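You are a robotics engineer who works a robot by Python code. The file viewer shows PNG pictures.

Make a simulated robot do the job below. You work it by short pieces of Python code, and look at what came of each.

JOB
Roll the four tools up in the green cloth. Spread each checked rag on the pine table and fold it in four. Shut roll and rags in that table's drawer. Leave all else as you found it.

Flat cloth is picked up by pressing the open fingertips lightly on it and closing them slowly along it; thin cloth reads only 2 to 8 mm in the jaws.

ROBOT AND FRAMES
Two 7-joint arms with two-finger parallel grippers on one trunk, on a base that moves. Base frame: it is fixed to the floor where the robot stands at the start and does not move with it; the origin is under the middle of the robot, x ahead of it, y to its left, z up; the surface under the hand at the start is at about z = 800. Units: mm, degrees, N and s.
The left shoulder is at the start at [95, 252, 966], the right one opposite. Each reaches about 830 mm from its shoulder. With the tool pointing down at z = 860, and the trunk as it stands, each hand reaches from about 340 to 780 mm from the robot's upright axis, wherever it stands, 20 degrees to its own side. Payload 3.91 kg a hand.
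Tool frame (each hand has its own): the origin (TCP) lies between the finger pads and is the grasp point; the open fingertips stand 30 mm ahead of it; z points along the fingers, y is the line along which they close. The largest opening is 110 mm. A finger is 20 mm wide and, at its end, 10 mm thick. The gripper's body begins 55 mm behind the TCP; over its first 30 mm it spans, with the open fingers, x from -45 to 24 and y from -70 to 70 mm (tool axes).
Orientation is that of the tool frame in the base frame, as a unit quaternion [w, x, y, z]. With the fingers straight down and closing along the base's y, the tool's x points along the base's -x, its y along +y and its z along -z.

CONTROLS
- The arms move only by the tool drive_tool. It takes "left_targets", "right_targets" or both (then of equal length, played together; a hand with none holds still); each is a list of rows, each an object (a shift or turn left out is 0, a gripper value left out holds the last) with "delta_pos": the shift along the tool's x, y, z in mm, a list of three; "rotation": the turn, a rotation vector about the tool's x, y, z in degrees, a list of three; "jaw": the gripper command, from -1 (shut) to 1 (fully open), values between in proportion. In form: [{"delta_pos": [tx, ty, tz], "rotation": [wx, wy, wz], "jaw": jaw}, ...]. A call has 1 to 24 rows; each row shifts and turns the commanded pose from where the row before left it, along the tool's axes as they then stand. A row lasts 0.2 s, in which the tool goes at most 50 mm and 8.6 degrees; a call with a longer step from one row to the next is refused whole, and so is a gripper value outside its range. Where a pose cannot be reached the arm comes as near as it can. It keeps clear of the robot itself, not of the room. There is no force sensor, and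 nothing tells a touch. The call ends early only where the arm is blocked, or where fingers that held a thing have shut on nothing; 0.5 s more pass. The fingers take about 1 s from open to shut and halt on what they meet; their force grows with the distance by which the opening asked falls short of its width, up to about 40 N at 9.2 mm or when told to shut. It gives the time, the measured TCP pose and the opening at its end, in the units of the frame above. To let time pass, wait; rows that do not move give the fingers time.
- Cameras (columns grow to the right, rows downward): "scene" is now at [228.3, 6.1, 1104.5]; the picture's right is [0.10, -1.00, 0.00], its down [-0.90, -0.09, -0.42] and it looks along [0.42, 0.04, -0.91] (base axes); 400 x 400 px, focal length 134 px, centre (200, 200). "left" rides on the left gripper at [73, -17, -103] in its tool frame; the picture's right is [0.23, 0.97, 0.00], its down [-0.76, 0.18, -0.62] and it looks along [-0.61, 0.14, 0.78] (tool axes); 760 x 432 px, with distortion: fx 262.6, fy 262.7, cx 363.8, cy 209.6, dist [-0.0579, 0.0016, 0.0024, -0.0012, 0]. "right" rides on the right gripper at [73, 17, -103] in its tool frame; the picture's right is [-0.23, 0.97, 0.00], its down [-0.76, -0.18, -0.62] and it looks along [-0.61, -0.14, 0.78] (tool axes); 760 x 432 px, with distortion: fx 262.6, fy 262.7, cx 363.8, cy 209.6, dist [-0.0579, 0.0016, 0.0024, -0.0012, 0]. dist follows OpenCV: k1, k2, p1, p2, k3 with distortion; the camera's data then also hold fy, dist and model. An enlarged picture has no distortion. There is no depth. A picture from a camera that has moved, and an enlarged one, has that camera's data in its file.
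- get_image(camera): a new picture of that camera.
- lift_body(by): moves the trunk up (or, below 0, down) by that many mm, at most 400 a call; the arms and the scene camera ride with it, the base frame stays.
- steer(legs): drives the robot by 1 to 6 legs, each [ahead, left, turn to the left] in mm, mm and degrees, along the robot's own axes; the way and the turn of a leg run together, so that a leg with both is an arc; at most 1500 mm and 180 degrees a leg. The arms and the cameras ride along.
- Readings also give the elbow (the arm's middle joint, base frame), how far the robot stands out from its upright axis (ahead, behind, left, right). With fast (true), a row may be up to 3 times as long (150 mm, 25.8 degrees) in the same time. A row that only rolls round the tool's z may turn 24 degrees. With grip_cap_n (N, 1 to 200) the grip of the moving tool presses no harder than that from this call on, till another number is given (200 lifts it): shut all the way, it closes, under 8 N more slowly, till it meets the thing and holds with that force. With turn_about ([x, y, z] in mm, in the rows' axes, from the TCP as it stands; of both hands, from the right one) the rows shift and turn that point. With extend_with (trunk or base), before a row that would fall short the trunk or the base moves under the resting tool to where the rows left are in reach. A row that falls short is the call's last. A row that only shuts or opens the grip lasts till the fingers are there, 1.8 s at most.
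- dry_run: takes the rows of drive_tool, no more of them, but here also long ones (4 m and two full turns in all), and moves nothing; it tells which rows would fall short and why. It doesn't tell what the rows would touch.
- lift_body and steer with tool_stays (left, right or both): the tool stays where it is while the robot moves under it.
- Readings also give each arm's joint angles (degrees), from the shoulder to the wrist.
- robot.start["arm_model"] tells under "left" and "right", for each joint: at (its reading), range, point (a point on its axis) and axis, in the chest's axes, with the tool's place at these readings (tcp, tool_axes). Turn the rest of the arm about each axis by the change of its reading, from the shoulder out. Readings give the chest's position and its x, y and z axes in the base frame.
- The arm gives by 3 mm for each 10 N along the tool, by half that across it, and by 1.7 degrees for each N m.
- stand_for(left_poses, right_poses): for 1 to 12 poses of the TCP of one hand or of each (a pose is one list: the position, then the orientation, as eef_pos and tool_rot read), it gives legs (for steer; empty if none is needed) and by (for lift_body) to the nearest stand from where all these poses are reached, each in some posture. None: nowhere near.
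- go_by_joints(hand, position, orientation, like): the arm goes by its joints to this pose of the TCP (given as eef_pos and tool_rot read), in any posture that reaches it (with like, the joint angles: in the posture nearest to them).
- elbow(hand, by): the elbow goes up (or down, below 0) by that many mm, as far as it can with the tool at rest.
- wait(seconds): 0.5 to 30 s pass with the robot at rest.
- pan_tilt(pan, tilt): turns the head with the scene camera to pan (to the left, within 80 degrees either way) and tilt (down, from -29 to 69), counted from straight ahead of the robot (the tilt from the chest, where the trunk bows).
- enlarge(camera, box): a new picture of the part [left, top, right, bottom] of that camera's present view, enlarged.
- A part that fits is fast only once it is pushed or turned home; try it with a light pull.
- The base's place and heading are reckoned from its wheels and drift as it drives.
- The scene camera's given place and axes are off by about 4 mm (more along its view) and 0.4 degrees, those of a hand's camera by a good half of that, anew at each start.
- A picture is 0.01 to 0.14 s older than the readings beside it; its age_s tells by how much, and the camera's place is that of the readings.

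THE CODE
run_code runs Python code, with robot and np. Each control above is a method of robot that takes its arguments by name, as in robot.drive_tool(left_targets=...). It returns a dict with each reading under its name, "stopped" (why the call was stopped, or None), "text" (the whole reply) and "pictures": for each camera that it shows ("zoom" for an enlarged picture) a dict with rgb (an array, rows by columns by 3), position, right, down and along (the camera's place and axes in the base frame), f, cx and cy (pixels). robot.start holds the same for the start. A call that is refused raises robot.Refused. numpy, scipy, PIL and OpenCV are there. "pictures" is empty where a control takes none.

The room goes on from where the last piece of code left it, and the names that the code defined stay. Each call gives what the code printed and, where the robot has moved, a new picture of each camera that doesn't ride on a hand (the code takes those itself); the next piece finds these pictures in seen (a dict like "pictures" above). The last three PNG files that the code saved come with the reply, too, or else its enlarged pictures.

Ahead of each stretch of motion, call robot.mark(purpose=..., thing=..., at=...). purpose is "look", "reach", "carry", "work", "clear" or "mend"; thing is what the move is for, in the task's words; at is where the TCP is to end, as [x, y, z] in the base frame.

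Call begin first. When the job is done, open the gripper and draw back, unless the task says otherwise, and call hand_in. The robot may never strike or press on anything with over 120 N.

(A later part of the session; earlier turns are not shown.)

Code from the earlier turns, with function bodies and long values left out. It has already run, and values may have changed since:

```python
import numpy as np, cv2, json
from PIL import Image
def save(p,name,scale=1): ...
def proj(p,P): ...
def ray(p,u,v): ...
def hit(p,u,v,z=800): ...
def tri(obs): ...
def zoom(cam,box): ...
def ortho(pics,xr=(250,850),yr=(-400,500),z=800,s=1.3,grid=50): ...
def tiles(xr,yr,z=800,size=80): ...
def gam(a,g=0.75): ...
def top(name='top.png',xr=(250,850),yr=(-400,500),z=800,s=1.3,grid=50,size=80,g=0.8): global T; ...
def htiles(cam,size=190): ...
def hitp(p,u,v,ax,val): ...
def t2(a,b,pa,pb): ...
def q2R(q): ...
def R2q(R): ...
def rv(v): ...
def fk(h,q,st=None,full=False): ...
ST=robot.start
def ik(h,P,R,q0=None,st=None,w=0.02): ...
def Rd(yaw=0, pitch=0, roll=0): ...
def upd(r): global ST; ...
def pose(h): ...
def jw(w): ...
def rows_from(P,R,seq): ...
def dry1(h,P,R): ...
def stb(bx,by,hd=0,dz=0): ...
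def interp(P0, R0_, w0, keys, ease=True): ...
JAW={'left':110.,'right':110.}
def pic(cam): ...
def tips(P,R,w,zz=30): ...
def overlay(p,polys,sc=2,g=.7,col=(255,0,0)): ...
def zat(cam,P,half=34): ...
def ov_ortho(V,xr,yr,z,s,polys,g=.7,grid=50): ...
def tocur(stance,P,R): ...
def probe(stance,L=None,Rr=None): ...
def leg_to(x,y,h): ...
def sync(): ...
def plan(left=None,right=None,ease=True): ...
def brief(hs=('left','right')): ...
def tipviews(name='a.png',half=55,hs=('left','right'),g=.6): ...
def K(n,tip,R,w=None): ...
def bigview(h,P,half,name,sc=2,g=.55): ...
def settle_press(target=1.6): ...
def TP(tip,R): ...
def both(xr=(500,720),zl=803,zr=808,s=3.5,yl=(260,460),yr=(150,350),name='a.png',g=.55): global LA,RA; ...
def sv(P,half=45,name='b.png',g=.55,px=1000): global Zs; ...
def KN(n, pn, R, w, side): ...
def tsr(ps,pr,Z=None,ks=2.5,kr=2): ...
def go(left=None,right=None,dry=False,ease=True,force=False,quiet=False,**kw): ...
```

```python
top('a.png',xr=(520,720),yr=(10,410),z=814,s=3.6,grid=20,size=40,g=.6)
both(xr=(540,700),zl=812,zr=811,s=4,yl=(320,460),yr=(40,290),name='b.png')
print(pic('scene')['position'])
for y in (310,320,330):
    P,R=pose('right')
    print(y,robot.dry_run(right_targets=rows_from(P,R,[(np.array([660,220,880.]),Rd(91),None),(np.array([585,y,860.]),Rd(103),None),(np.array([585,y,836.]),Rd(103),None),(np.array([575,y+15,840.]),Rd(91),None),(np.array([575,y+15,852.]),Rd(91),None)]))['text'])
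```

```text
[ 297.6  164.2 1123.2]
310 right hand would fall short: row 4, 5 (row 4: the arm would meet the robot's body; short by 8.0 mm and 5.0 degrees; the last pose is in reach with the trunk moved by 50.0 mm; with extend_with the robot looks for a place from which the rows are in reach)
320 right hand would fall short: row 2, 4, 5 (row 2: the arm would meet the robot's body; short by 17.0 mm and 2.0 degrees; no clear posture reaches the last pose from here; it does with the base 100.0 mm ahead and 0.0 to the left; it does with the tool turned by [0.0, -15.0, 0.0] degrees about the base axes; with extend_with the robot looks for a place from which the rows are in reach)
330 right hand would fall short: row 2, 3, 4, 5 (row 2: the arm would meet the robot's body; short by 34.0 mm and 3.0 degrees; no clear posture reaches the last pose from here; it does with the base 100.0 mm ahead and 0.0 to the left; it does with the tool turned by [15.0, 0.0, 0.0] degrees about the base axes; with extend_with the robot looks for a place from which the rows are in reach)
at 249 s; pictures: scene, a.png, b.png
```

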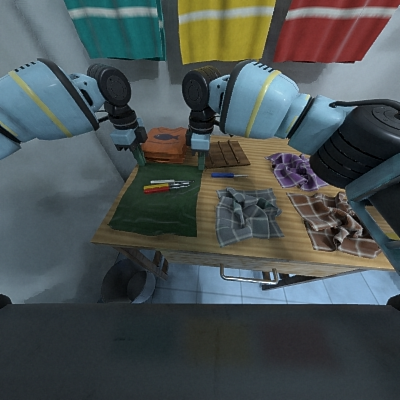

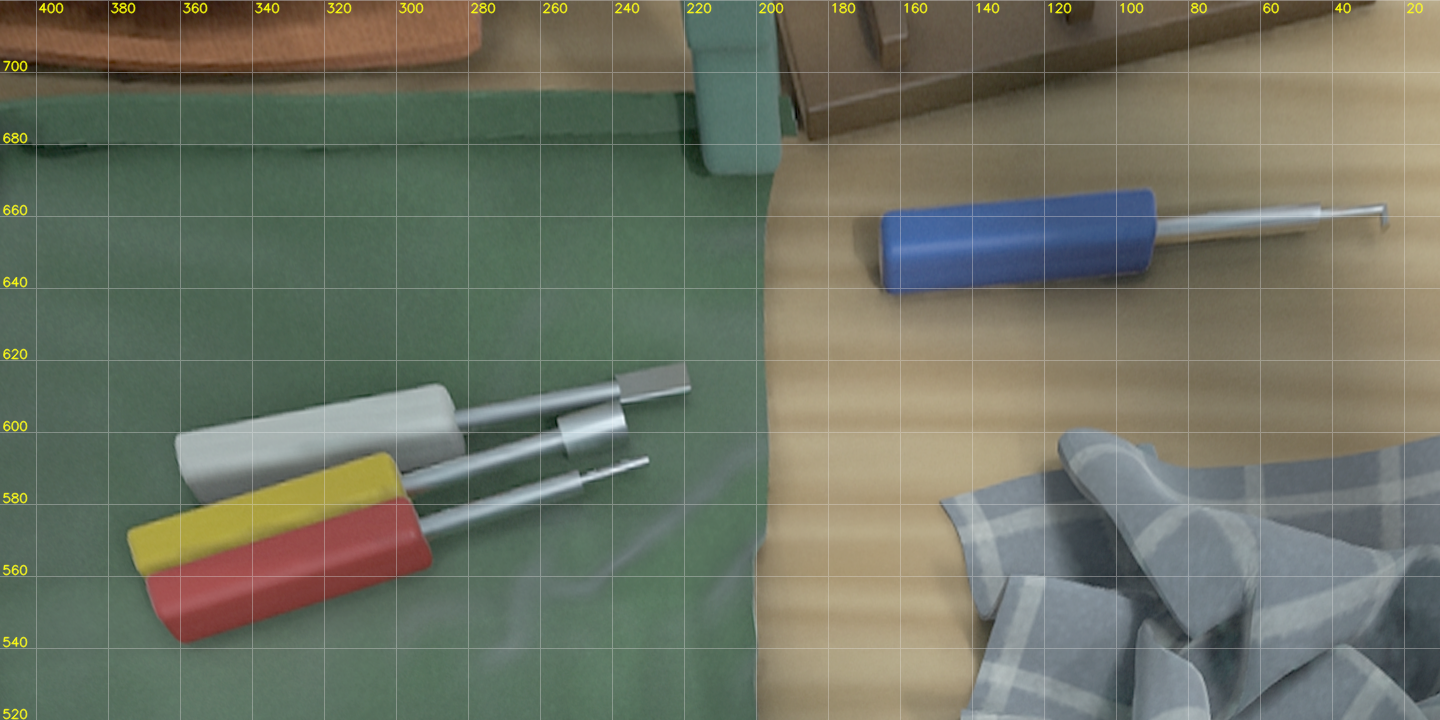

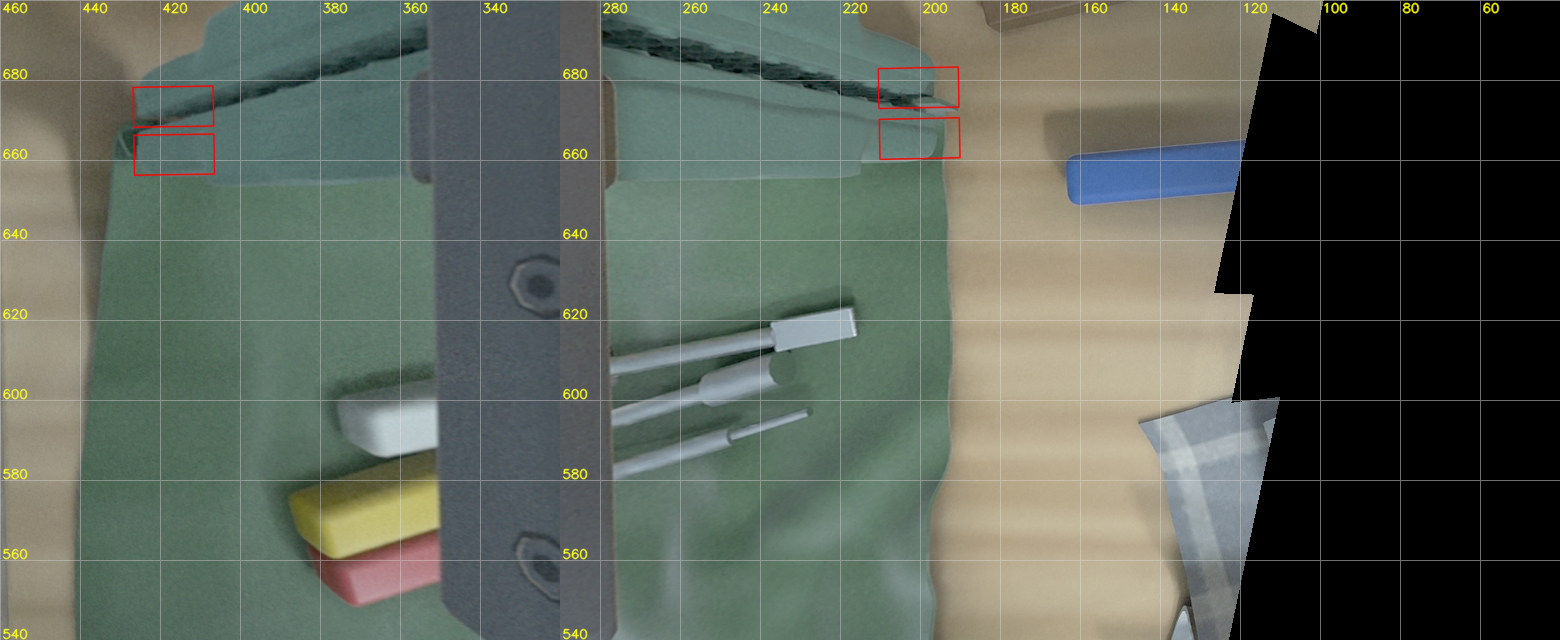

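```python
P,R=pose('right')
for ro in (15,20,25):
  for y in (322,335):
    R1=Rd(103,0,ro);R2=Rd(91,0,ro)
    seq=[(np.array([665,205,875.]),Rd(91),None)]+[K(1,t,r_)[1:] for t,r_ in [((585,y,835),R1),((585,y,809),R1),((575,y+15,812),R2),((575,y+15,840),R2),((656,110,830),Rd(95,0,ro)),((656,110,806),Rd(95,0,ro)),((575,y,840),R2),((575,y,820),R2)]]
    print(ro,y,robot.dry_run(right_targets=rows_from(P,R,seq))['text'])
sv((680,400,815),22,'a.png',px=900); 
sv((680,230,815),22,'b.png',px=900)
```

```text
15 322 every row is in reach
15 335 every row is in reach
20 322 every row is in reach
20 335 every row is in reach
25 322 every row is in reach
25 335 every row is in reach
at 249 s; pictures: scene, a.png, b.png
```

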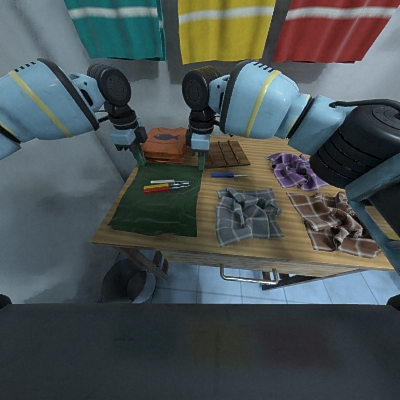

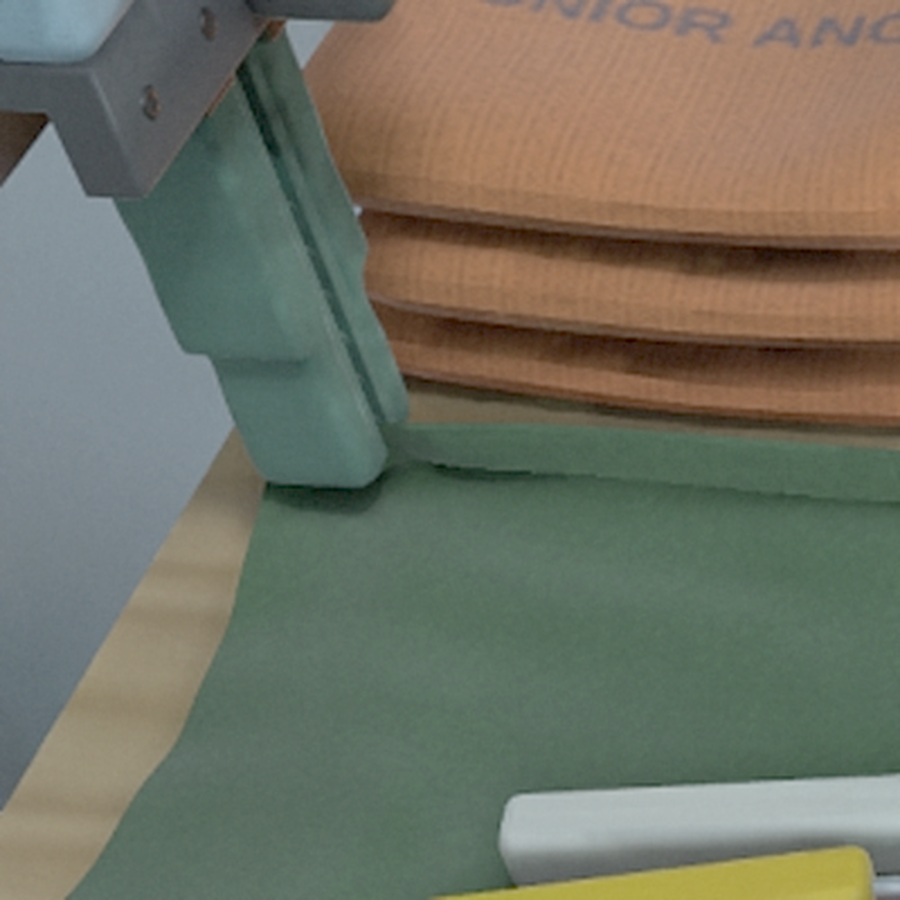

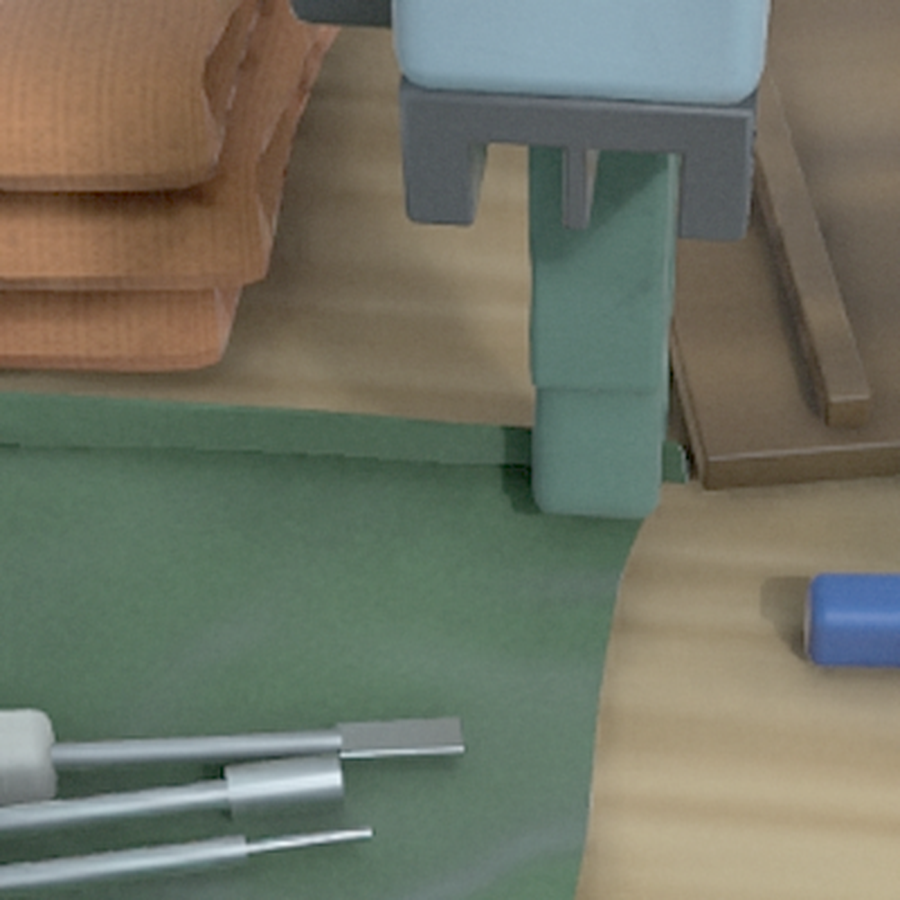

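```python
def Rl(yaw,lean):  # lean about the closing axis; for yaw near 90 (right) lean>0 points fingers to +y
    return rv([0,0,yaw-90])@rv([lean,0,0])@Rd(90)
robot.mark(purpose='reach',thing='three tools on the green cloth',at=[583,307,839])
JAW['right']=2.7
go(right=[K(2,(672,200,823),Rd(91),18),K(2,(662,210,848),Rl(93,3),34),K(5,(586,312,828),Rl(103.5,15),66)],grip_cap_n=15)
def rview(h,xr,yr,z,s=4,name='a.png',g=.6,grid=20):
    global HV
    HV=htiles(h); Image.fromarray(ov_ortho(HV,xr,yr,z,s,tips(*pose(h),ST[h+'_opening']),grid=grid,g=g)).save(name)
rview('right',(520,700),(170,420),816)
top('b.png',xr=(520,740),yr=(100,460),z=805,s=3.2,grid=20,size=50,g=.6)
```

```text
right err [-0.3  0.2  1.4] rot err [-0.2 -0.1  0.1]
  right [587.5 304.6 858.4] z-ax [-0.06, 0.25, -0.97] y-ax [-0.97, -0.24, -0.0] open 65.6 q [132, -1, -82, 70, 98, -85, -26] elb [505, -33, 995]
  t 251.2 base [58.4, 140.5, 6.6] chest [135.3, 145.7, 979.2]
at 251 s; pictures: scene, a.png, b.png
```

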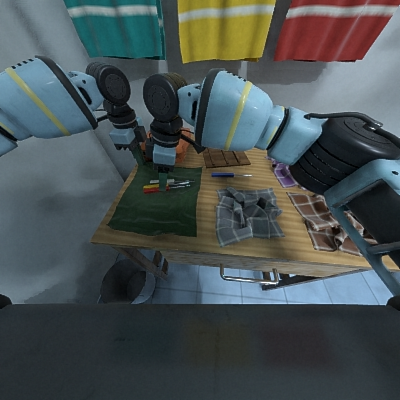

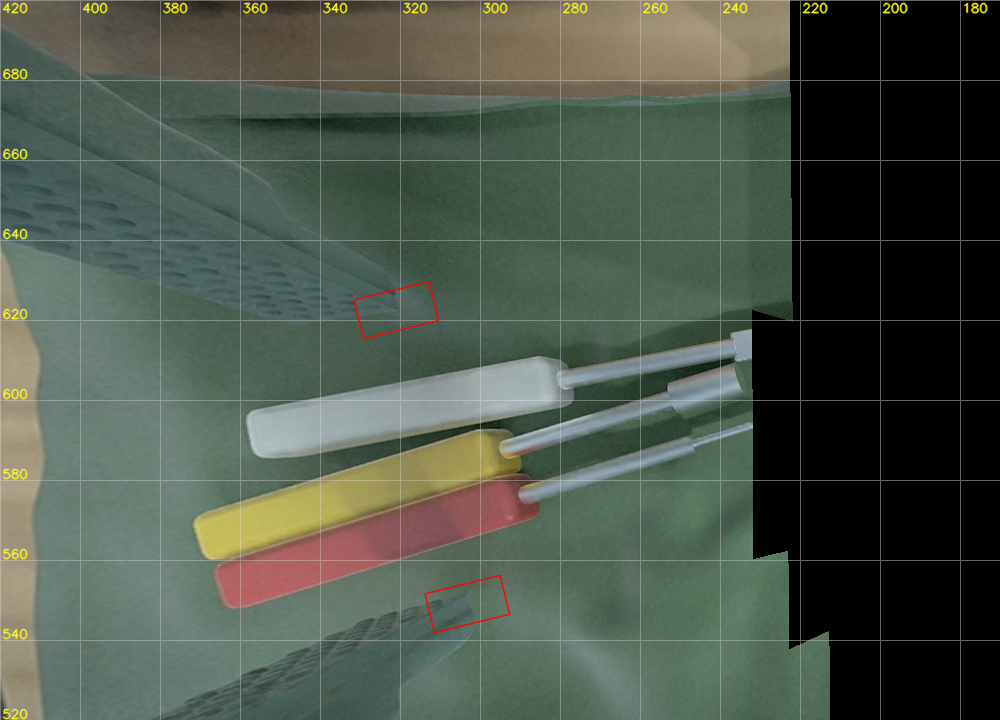

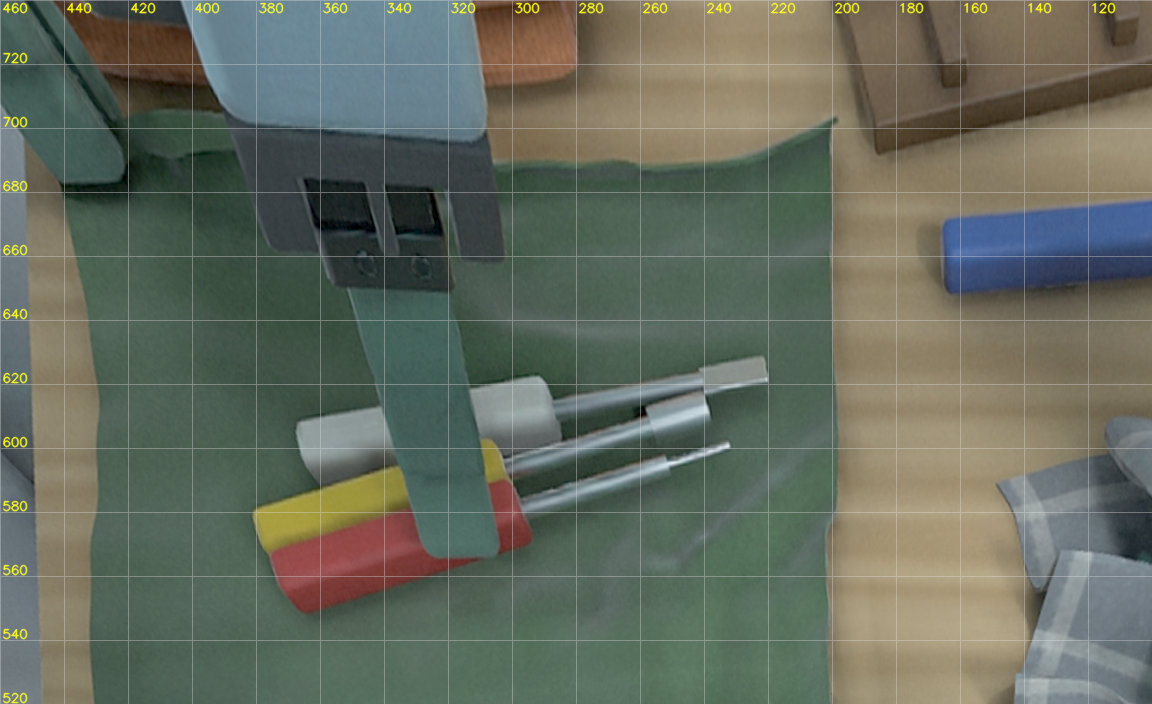

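```python
R1=Rl(104,15)
go(right=[K(3,(585,313,808.0),R1,56),K(5,(584,313,808.0),R1,30)],grip_cap_n=14)
rview('right',(520,700),(200,420),816)
sv((585,310,808),32,'b.png',px=900)
```

```text
right err [-0.5  0.   0.8] rot err [-0.2 -0.2  0.1]
  right [585.4 305.5 837.8] z-ax [-0.06, 0.25, -0.97] y-ax [-0.97, -0.24, -0.0] open 38.1 q [131, 0, -84, 71, 98, -83, -26] elb [506, -35, 988]
  t 258.6 base [58.4, 140.5, 6.6] chest [135.3, 145.8, 979.1]
at 263 s; pictures: scene, a.png, b.png
```

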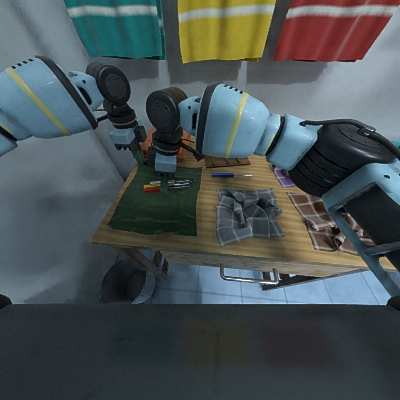

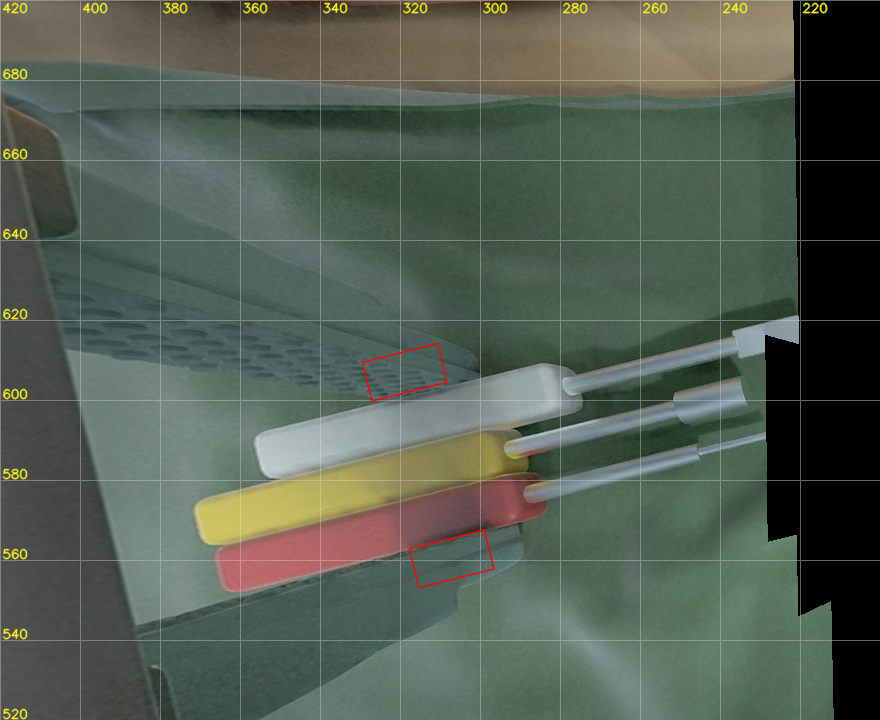

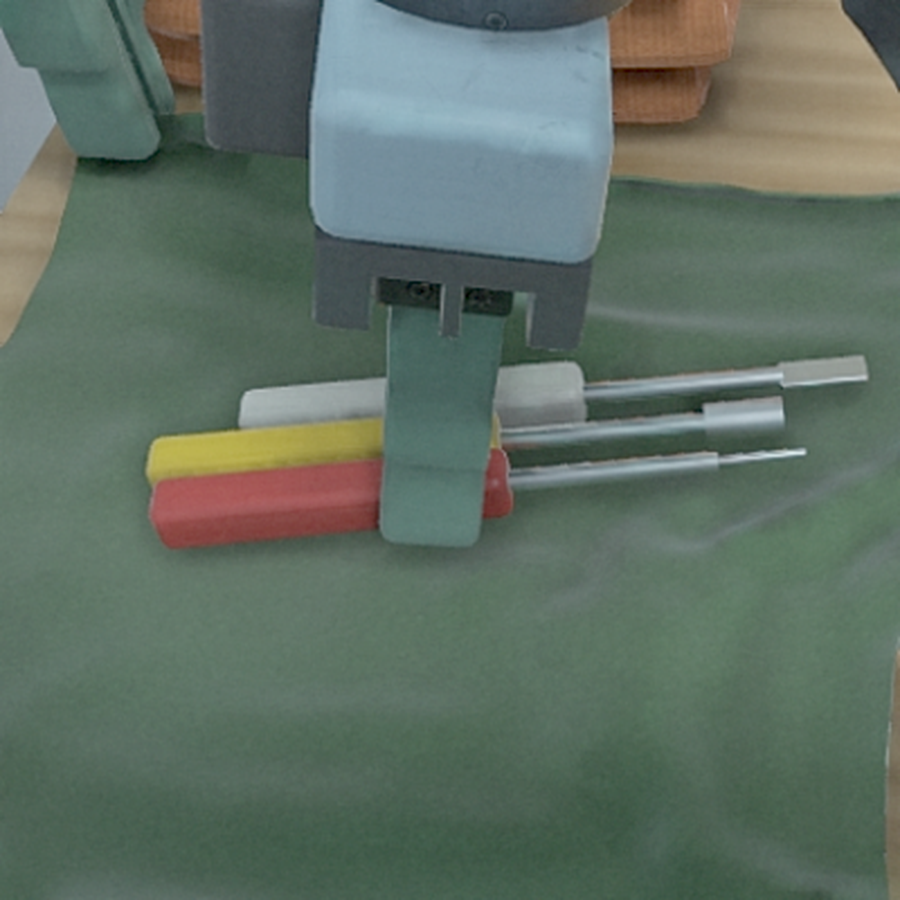

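```python
R2=Rl(92,15)
robot.mark(purpose='carry',thing='three tools on the green cloth',at=[572,328,837])
go(right=[K(2,(583,315,813),R1),K(4,(573,335,813),R2),K(2,(572,336,808.2),R2)],quiet=True)
JAW['right']=ST['right_opening']; print(JAW)
robot.mark(purpose='reach',thing='blue tool',at=[659,103,835])
R3=Rl(94.2,15)
go(right=[K(2,(572,336,809),R2,50),K(2,(574,330,838),R2,50),K(4,(630,190,858),R3,44),K(3,(659,112,826),R3,38)])
rview('right',(600,720),(0,220),815.6)
top('b.png',xr=(520,740),yr=(160,460),z=814,s=3.6,grid=20,size=50,g=.6)
```

```text
right err [-0.2 -0.   0.6] rot err [-0.2  0.   0.2]
{'left': 0.0, 'right': 38.1}
  right err [-0.3  0.4  1.3] rot err [-0.2 -0.1 -0. ]
  right [659.3 104.7 856.3] z-ax [-0.02, 0.25, -0.97] y-ax [-1.0, -0.07, -0.0] open 37.1 q [131, 28, -82, 85, 100, -87, -31] elb [498, -200, 987]
  t 269.2 base [58.4, 140.5, 6.6] chest [135.4, 145.8, 979.1]
at 269 s; pictures: scene, a.png, b.png
```

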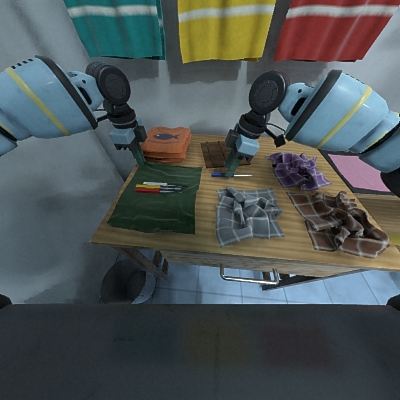

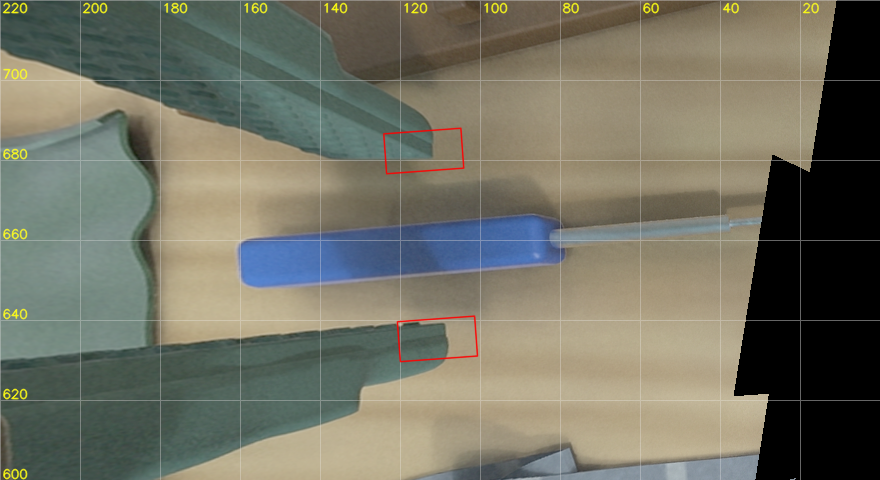

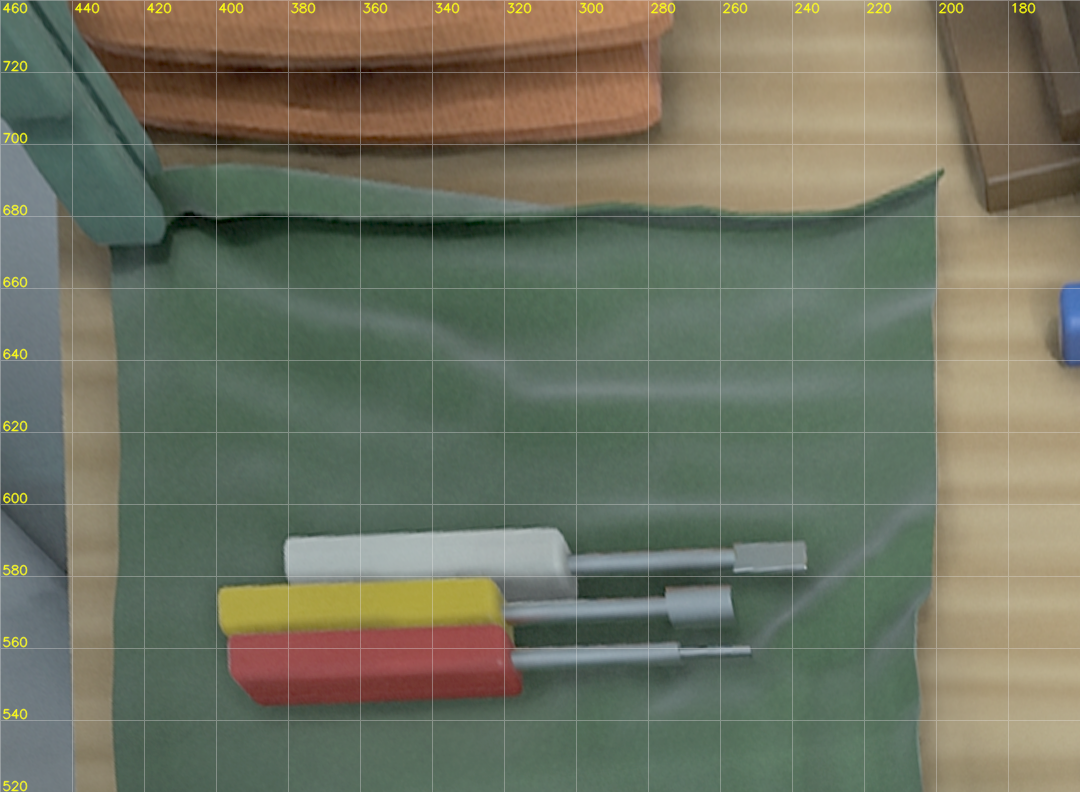

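```python
go(right=[K(3,(658.5,109,806.3),R3,28),K(4,(658.4,109,806.3),R3,0)],grip_cap_n=14,quiet=True)
print(ST['right_opening'],pose('right')[0]+30*pose('right')[1][:,2])
if 9<ST['right_opening']<15:
    robot.mark(purpose='carry',thing='blue tool',at=[572,330,850])
    go(right=[K(2,(656,112,845),R3),K(4,(590,285,848),R2),K(3,(571.5,338,826),R2)])
rview('right',(520,640),(220,420),830)
sv((575,330,815),30,'b.png',px=900)
```

```text
right err [0.1 0.2 1.2] rot err [-0.2 -0.1  0. ]
12.2 [658.6 109.1 807.5]
  stretched 1.15 rows 10
  right err [ 0.  -0.3  0.6] rot err [-0.1  0.1 -0. ]
  right [571.8 329.9 855.6] z-ax [-0.01, 0.26, -0.97] y-ax [-1.0, -0.03, 0.0] open 12.2 q [133, -4, -84, 71, 96, -82, -10] elb [500, -16, 1002]
  t 274.3 base [58.4, 140.5, 6.6] chest [135.6, 145.7, 978.5]
at 274 s; pictures: scene, a.png, b.png
```

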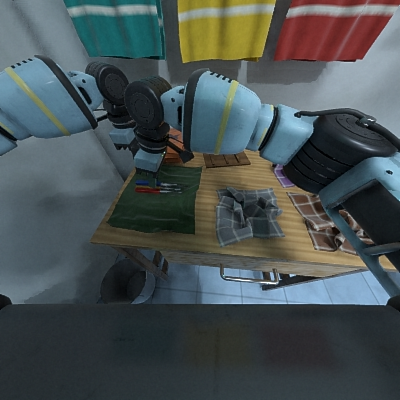

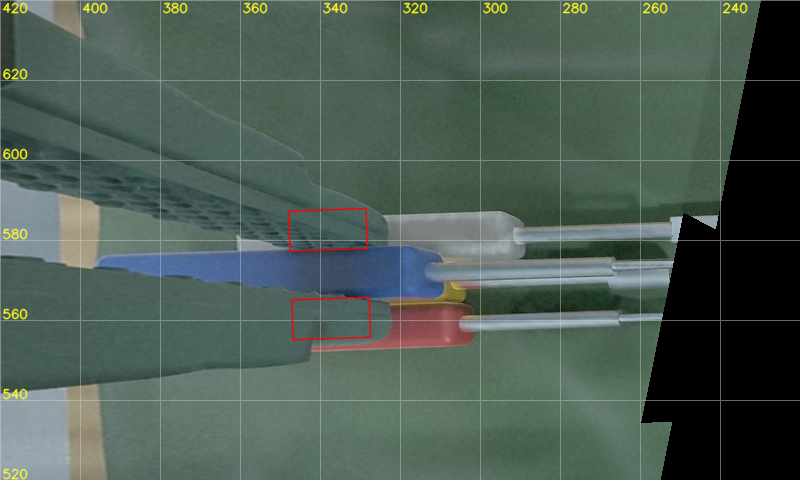

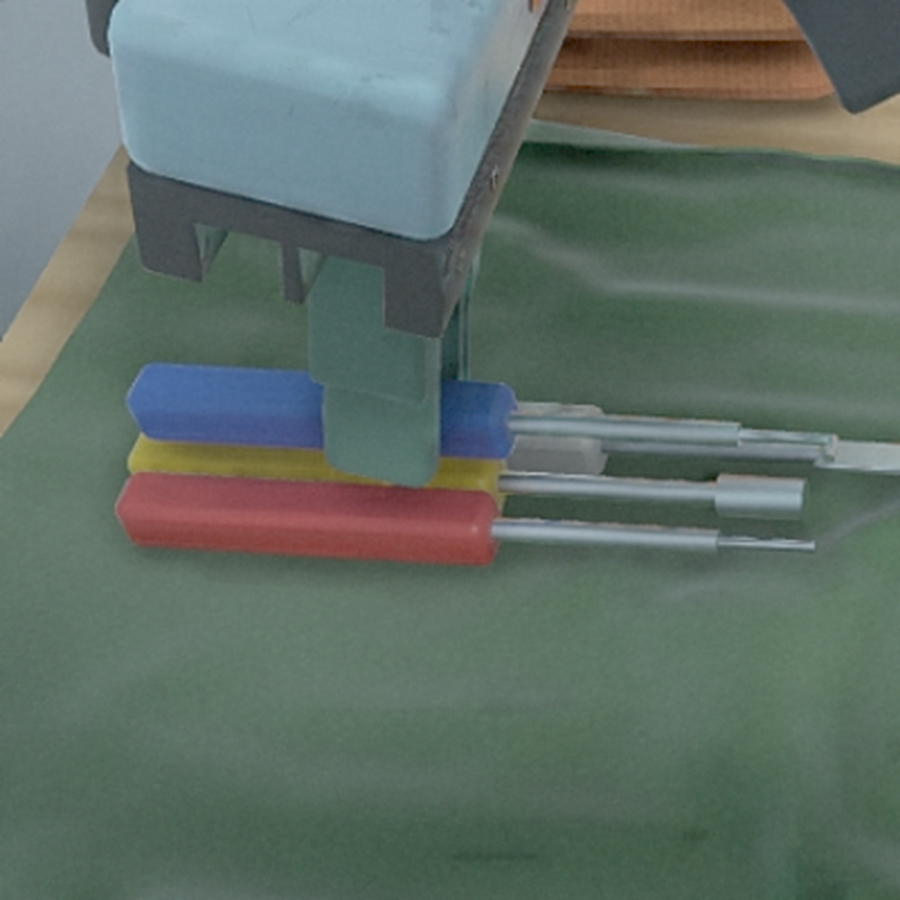

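```python
go(right=[K(2,(572.5,339,821.0),R2)],quiet=True)
JAW['right']=12.2
robot.mark(purpose='reach',thing='green cloth, far right corner',at=[680,208,836])
go(right=[K(2,(572.5,339,821.5),R2,26),K(2,(574,334,850),R2,28),K(5,(672,214,846),Rd(93),32),K(2,(681,208,828),Rd(95),32)])
rview('right',(620,730),(160,300),812,s=6)
sv((625,290,815),42,'b.png',px=1000)
```

```text
right err [-0.6 -0.3  0.6] rot err [-0.1  0.1 -0. ]
  right err [-0.1  0.2  1.1] rot err [ 0.  -0.2 -0.1]
  right [680.9 208.2 859.1] z-ax [0.0, 0.0, -1.0] y-ax [-1.0, -0.09, -0.0] open 32.3 q [135, 1, -88, 55, 95, -96, -34] elb [505, -43, 1013]
  t 278.2 base [58.4, 140.5, 6.6] chest [135.2, 145.7, 979.0]
at 278 s; pictures: scene, a.png, b.png
```

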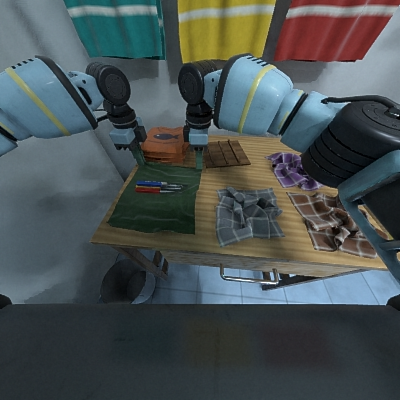

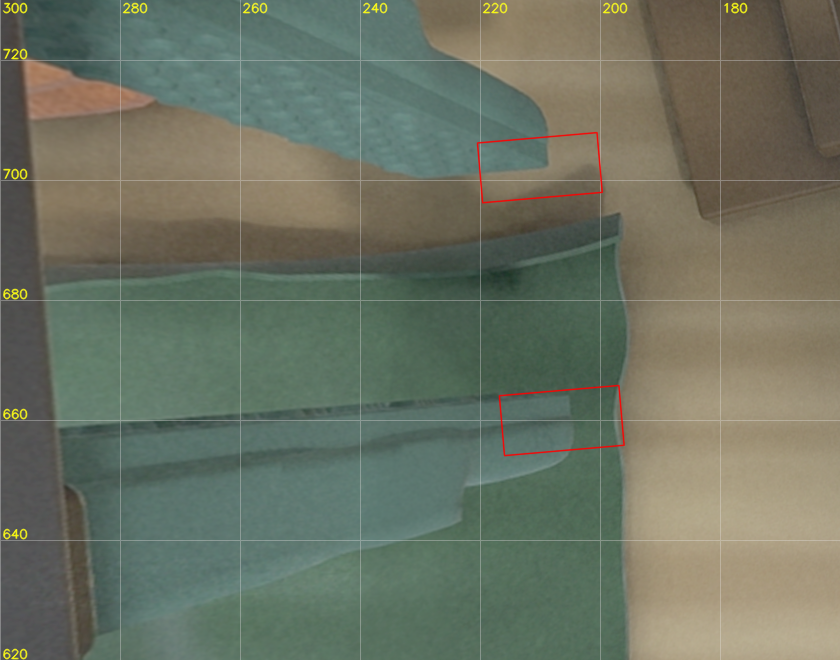

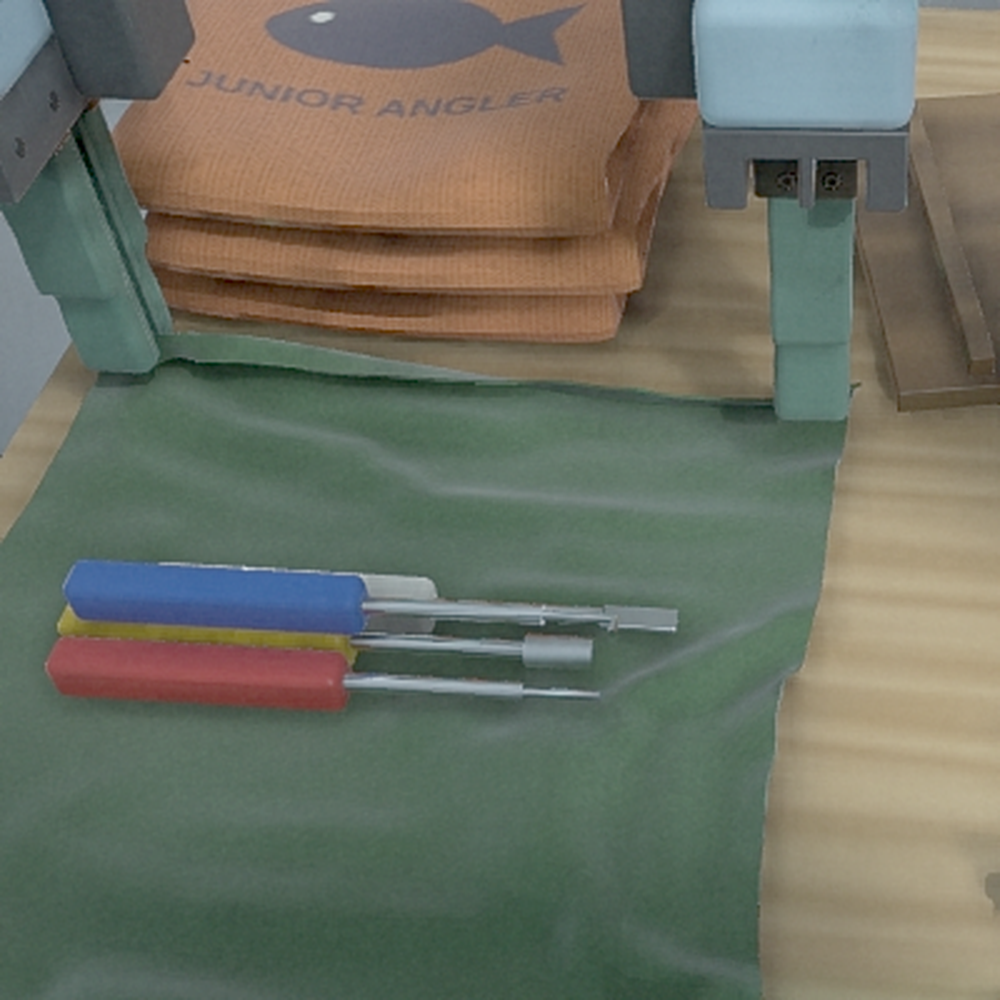

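```python
R4=Rd(94)
go(right=[KN(3,(677,208,802.6),R4,24,(1,0,0))],quiet=True)
go(right=[KN(5,(677,208,802.6),R4,0,(1,0,0)),KN(1,(677,208,803.5),R4,0,(1,0,0))],ease=False,grip_cap_n=12)
tipviews('a.png',50)
sv((680,215,812),16,'b.png',px=700)
```

```text
right err [ 0.5 -0.   2.1] rot err [ 0.1 -0.1  0.1]
  right err [0.7 0.4 1.5] rot err [ 0.   0.  -0.1]
  right [679.2 208.5 835. ] z-ax [0.0, -0.0, -1.0] y-ax [-1.0, -0.07, 0.0] open 3.1 q [134, 2, -90, 57, 96, -93, -32] elb [507, -47, 1004]
  t 281.3 base [58.4, 140.5, 6.6] chest [135.4, 145.8, 978.5]
at 281 s; pictures: scene, a.png, b.png
```

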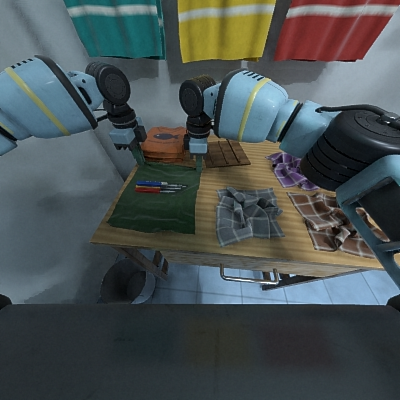

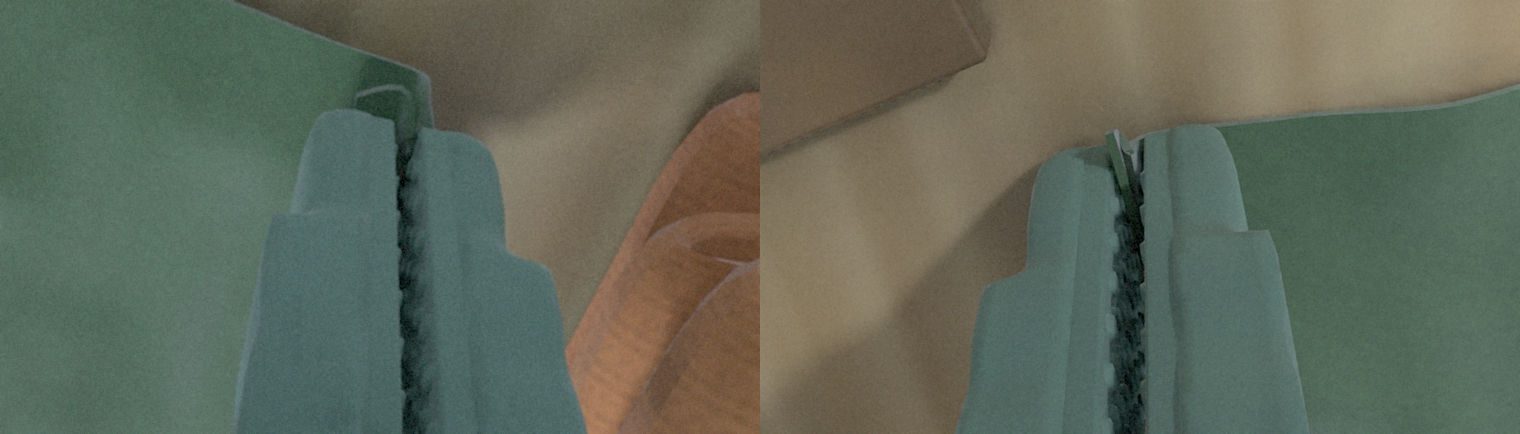

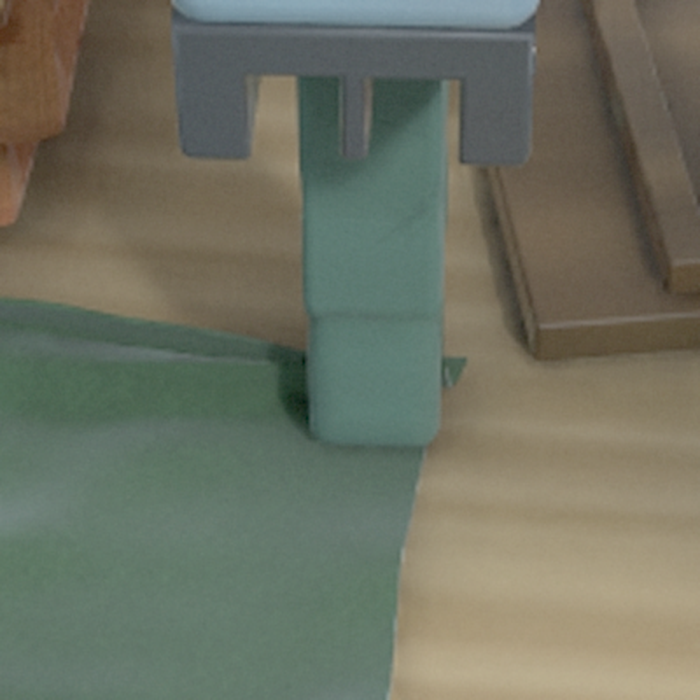

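```python
arc=[(1,(99,12)),(1,(86,39)),(1,(58,66)),(1,(20,76)),(1,(-8,70)),(1,(-26,58)),(1,(-36,42)),(1,(-38,26)),(1,(-35,12)),(2,(-29,3))]
L=[];Rr=[]
for i,(n,(dx,dz)) in enumerate(arc):
    s=min(1,(i+1)/4)
    L.append(K(n,(567+dx-(2 if i==0 else 0),417,799+max(dz,22 if i==0 else 0)),Rd(-88),0))
    Rr.append(K(n,(576.5+dx,208-6*s,803.6+dz),Rd(92),0))
robot.mark(purpose='work',thing='green cloth, flap over the tools',at=[538,417,832])
go(left=L,right=Rr,ease=False)
top('a.png',xr=(380,700),yr=(140,480),z=810,s=3,grid=20,size=50,g=.55)
tipviews('b.png',80)
# reach test for the near edge
for h,y,ya in (('left',412,-88),('right',204,92)):
    P,R=pose(h)
    print(h,robot.dry_run(**{h+'_targets':rows_from(P,R,[K(1,(500,y,840),Rd(ya))[1:],K(1,(430,y,803),Rd(ya))[1:],K(1,(520,y,900),Rd(ya))[1:],K(1,(690,y,810),Rd(ya))[1:]])})['text'])
```

```text
left err [-0.9 -1.1  0.8] rot err [-0.2 -0.  -0.1]
  right err [0.3 0.4 1. ] rot err [-0.   0.2  0.3]
  left [537.1 415.9 832.8] z-ax [0.0, -0.0, -1.0] y-ax [1.0, 0.03, -0.0] open 2.0 q [136, 48, -90, 110, 97, -94, -33] elb [338, 651, 1000]
  right [547.8 202.4 837.6] z-ax [-0.0, -0.0, -1.0] y-ax [-1.0, -0.04, 0.0] open 3.1 q [135, 12, -89, 94, 98, -92, -4] elb [510, -104, 1012]
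  t 283.9 base [58.4, 140.5, 6.6] chest [135.4, 145.8, 978.8]
left every row is in reach
right every row is in reach
at 284 s; pictures: scene, a.png, b.png
```

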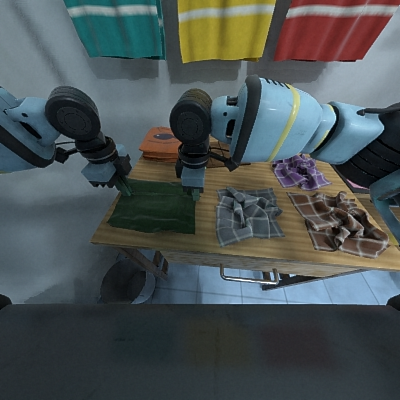

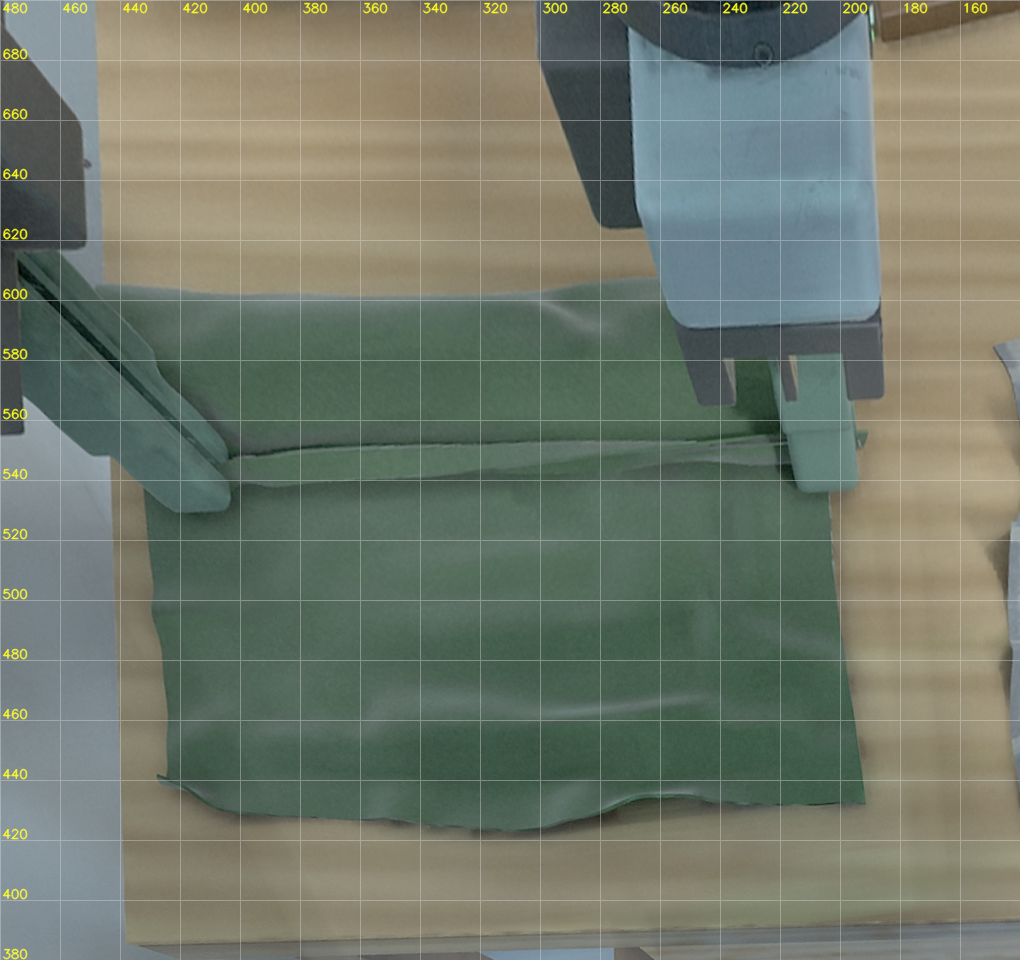

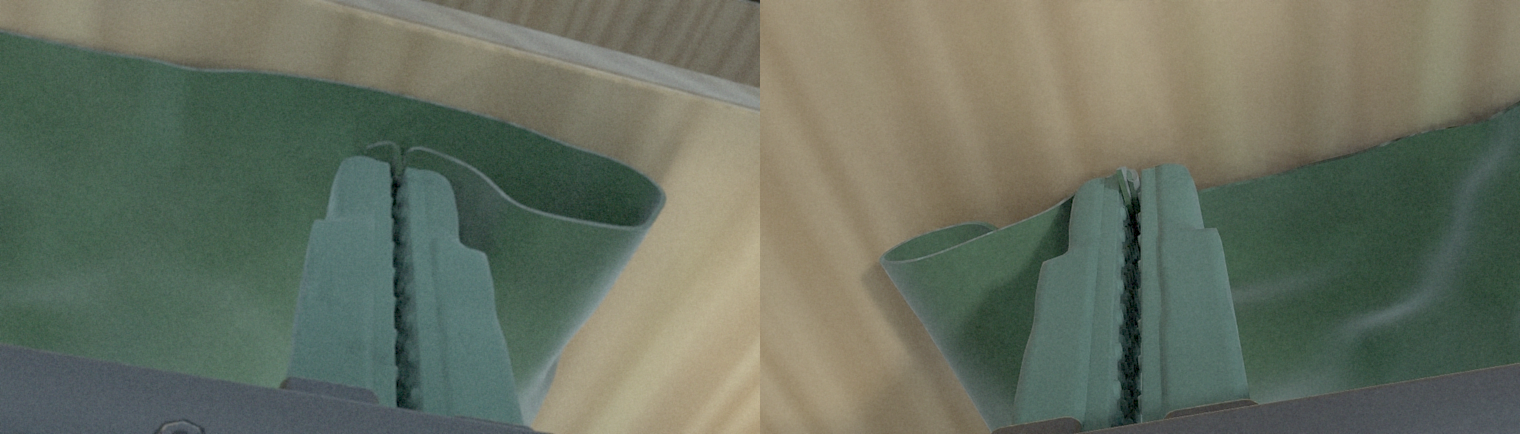

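```python
robot.mark(purpose='reach',thing='green cloth, near corners',at=[438,410,845])
JAW['left']=2;JAW['right']=3
RL=Rd(-88);RR=Rd(92)
go(left=[KN(2,(539,417,803),RL,16,(-1,0,0)),K(2,(527,417,830),RL,22),K(4,(440,410,822),RL,30)],
   right=[KN(2,(549,202,807.5),RR,16,(-1,0,0)),K(2,(537,202,834),RR,22),K(4,(444,204,826),RR,30)])
both(xr=(390,630),zl=801,zr=805,s=3.6,yl=(300,480),yr=(150,330),name='a.png')
```

```text
left err [-1.2 -1.2  0.1] rot err [-0.1 -0.2  0.1]
  right err [-0.1 -0.5  1.1] rot err [ 0.1 -0.1  0.3]
  left [438.8 408.8 852.1] z-ax [0.0, -0.0, -1.0] y-ax [1.0, 0.04, 0.0] open 30.3 q [138, 57, -88, 130, 102, -94, -20] elb [295, 681, 1011]
  right [443.9 203.5 857.1] z-ax [0.0, 0.0, -1.0] y-ax [-1.0, -0.04, -0.0] open 29.9 q [138, 11, -86, 111, 102, -92, 15] elb [507, -98, 1032]
  t 285.9 base [58.4, 140.5, 6.6] chest [134.5, 145.6, 981.7]
at 286 s; pictures: scene, a.png
```

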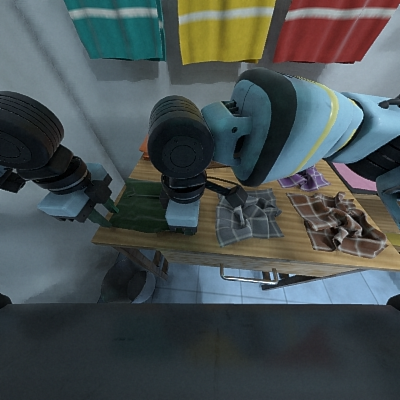

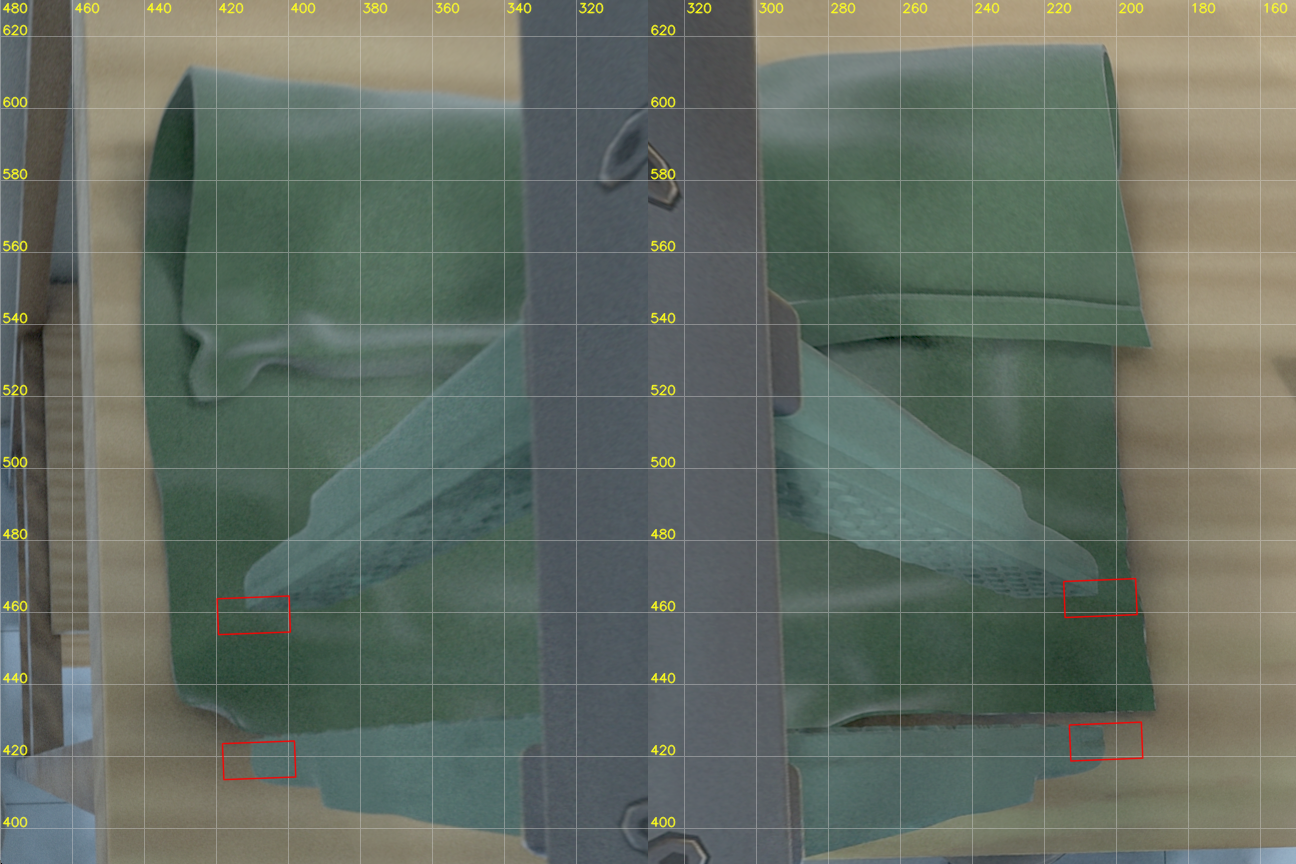

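```python
go(left=[KN(3,(453,420,797.0),RL,22,(-1,0,0))],right=[KN(3,(459.5,203,801.0),RR,22,(-1,0,0))],quiet=True)
go(left=[KN(5,(453,420,797.0),RL,0,(-1,0,0)),KN(1,(453,420,798),RL,0,(-1,0,0))],right=[KN(5,(459.5,203,801.0),RR,0,(-1,0,0)),KN(1,(459.5,203,802),RR,0,(-1,0,0))],ease=False,grip_cap_n=12)
tipviews('a.png',50)
```

```text
left err [-1.2 -1.3  2. ] rot err [-0.1 -0.2 -0.1]
  right err [ 0.3 -0.6  2.6] rot err [ 0.2 -0.2  0.3]
  left err [-0.9 -1.3  0.9] rot err [ 0.   0.  -0.1]
  right err [0.4 0.1 1.3] rot err [0.2 0.2 0.1]
  left [450.6 418.6 828.9] z-ax [0.0, 0.0, -1.0] y-ax [1.0, 0.03, 0.0] open 2.7 q [135, 58, -89, 128, 98, -93, -23] elb [293, 684, 998]
  right [458.4 203.  833.3] z-ax [-0.0, 0.0, -1.0] y-ax [-1.0, -0.04, 0.0] open 2.4 q [135, 11, -88, 110, 98, -90, 13] elb [510, -102, 1016]
  t 289.1 base [58.4, 140.5, 6.6] chest [134.2, 145.5, 981.7]
at 289 s; pictures: scene, a.png
```

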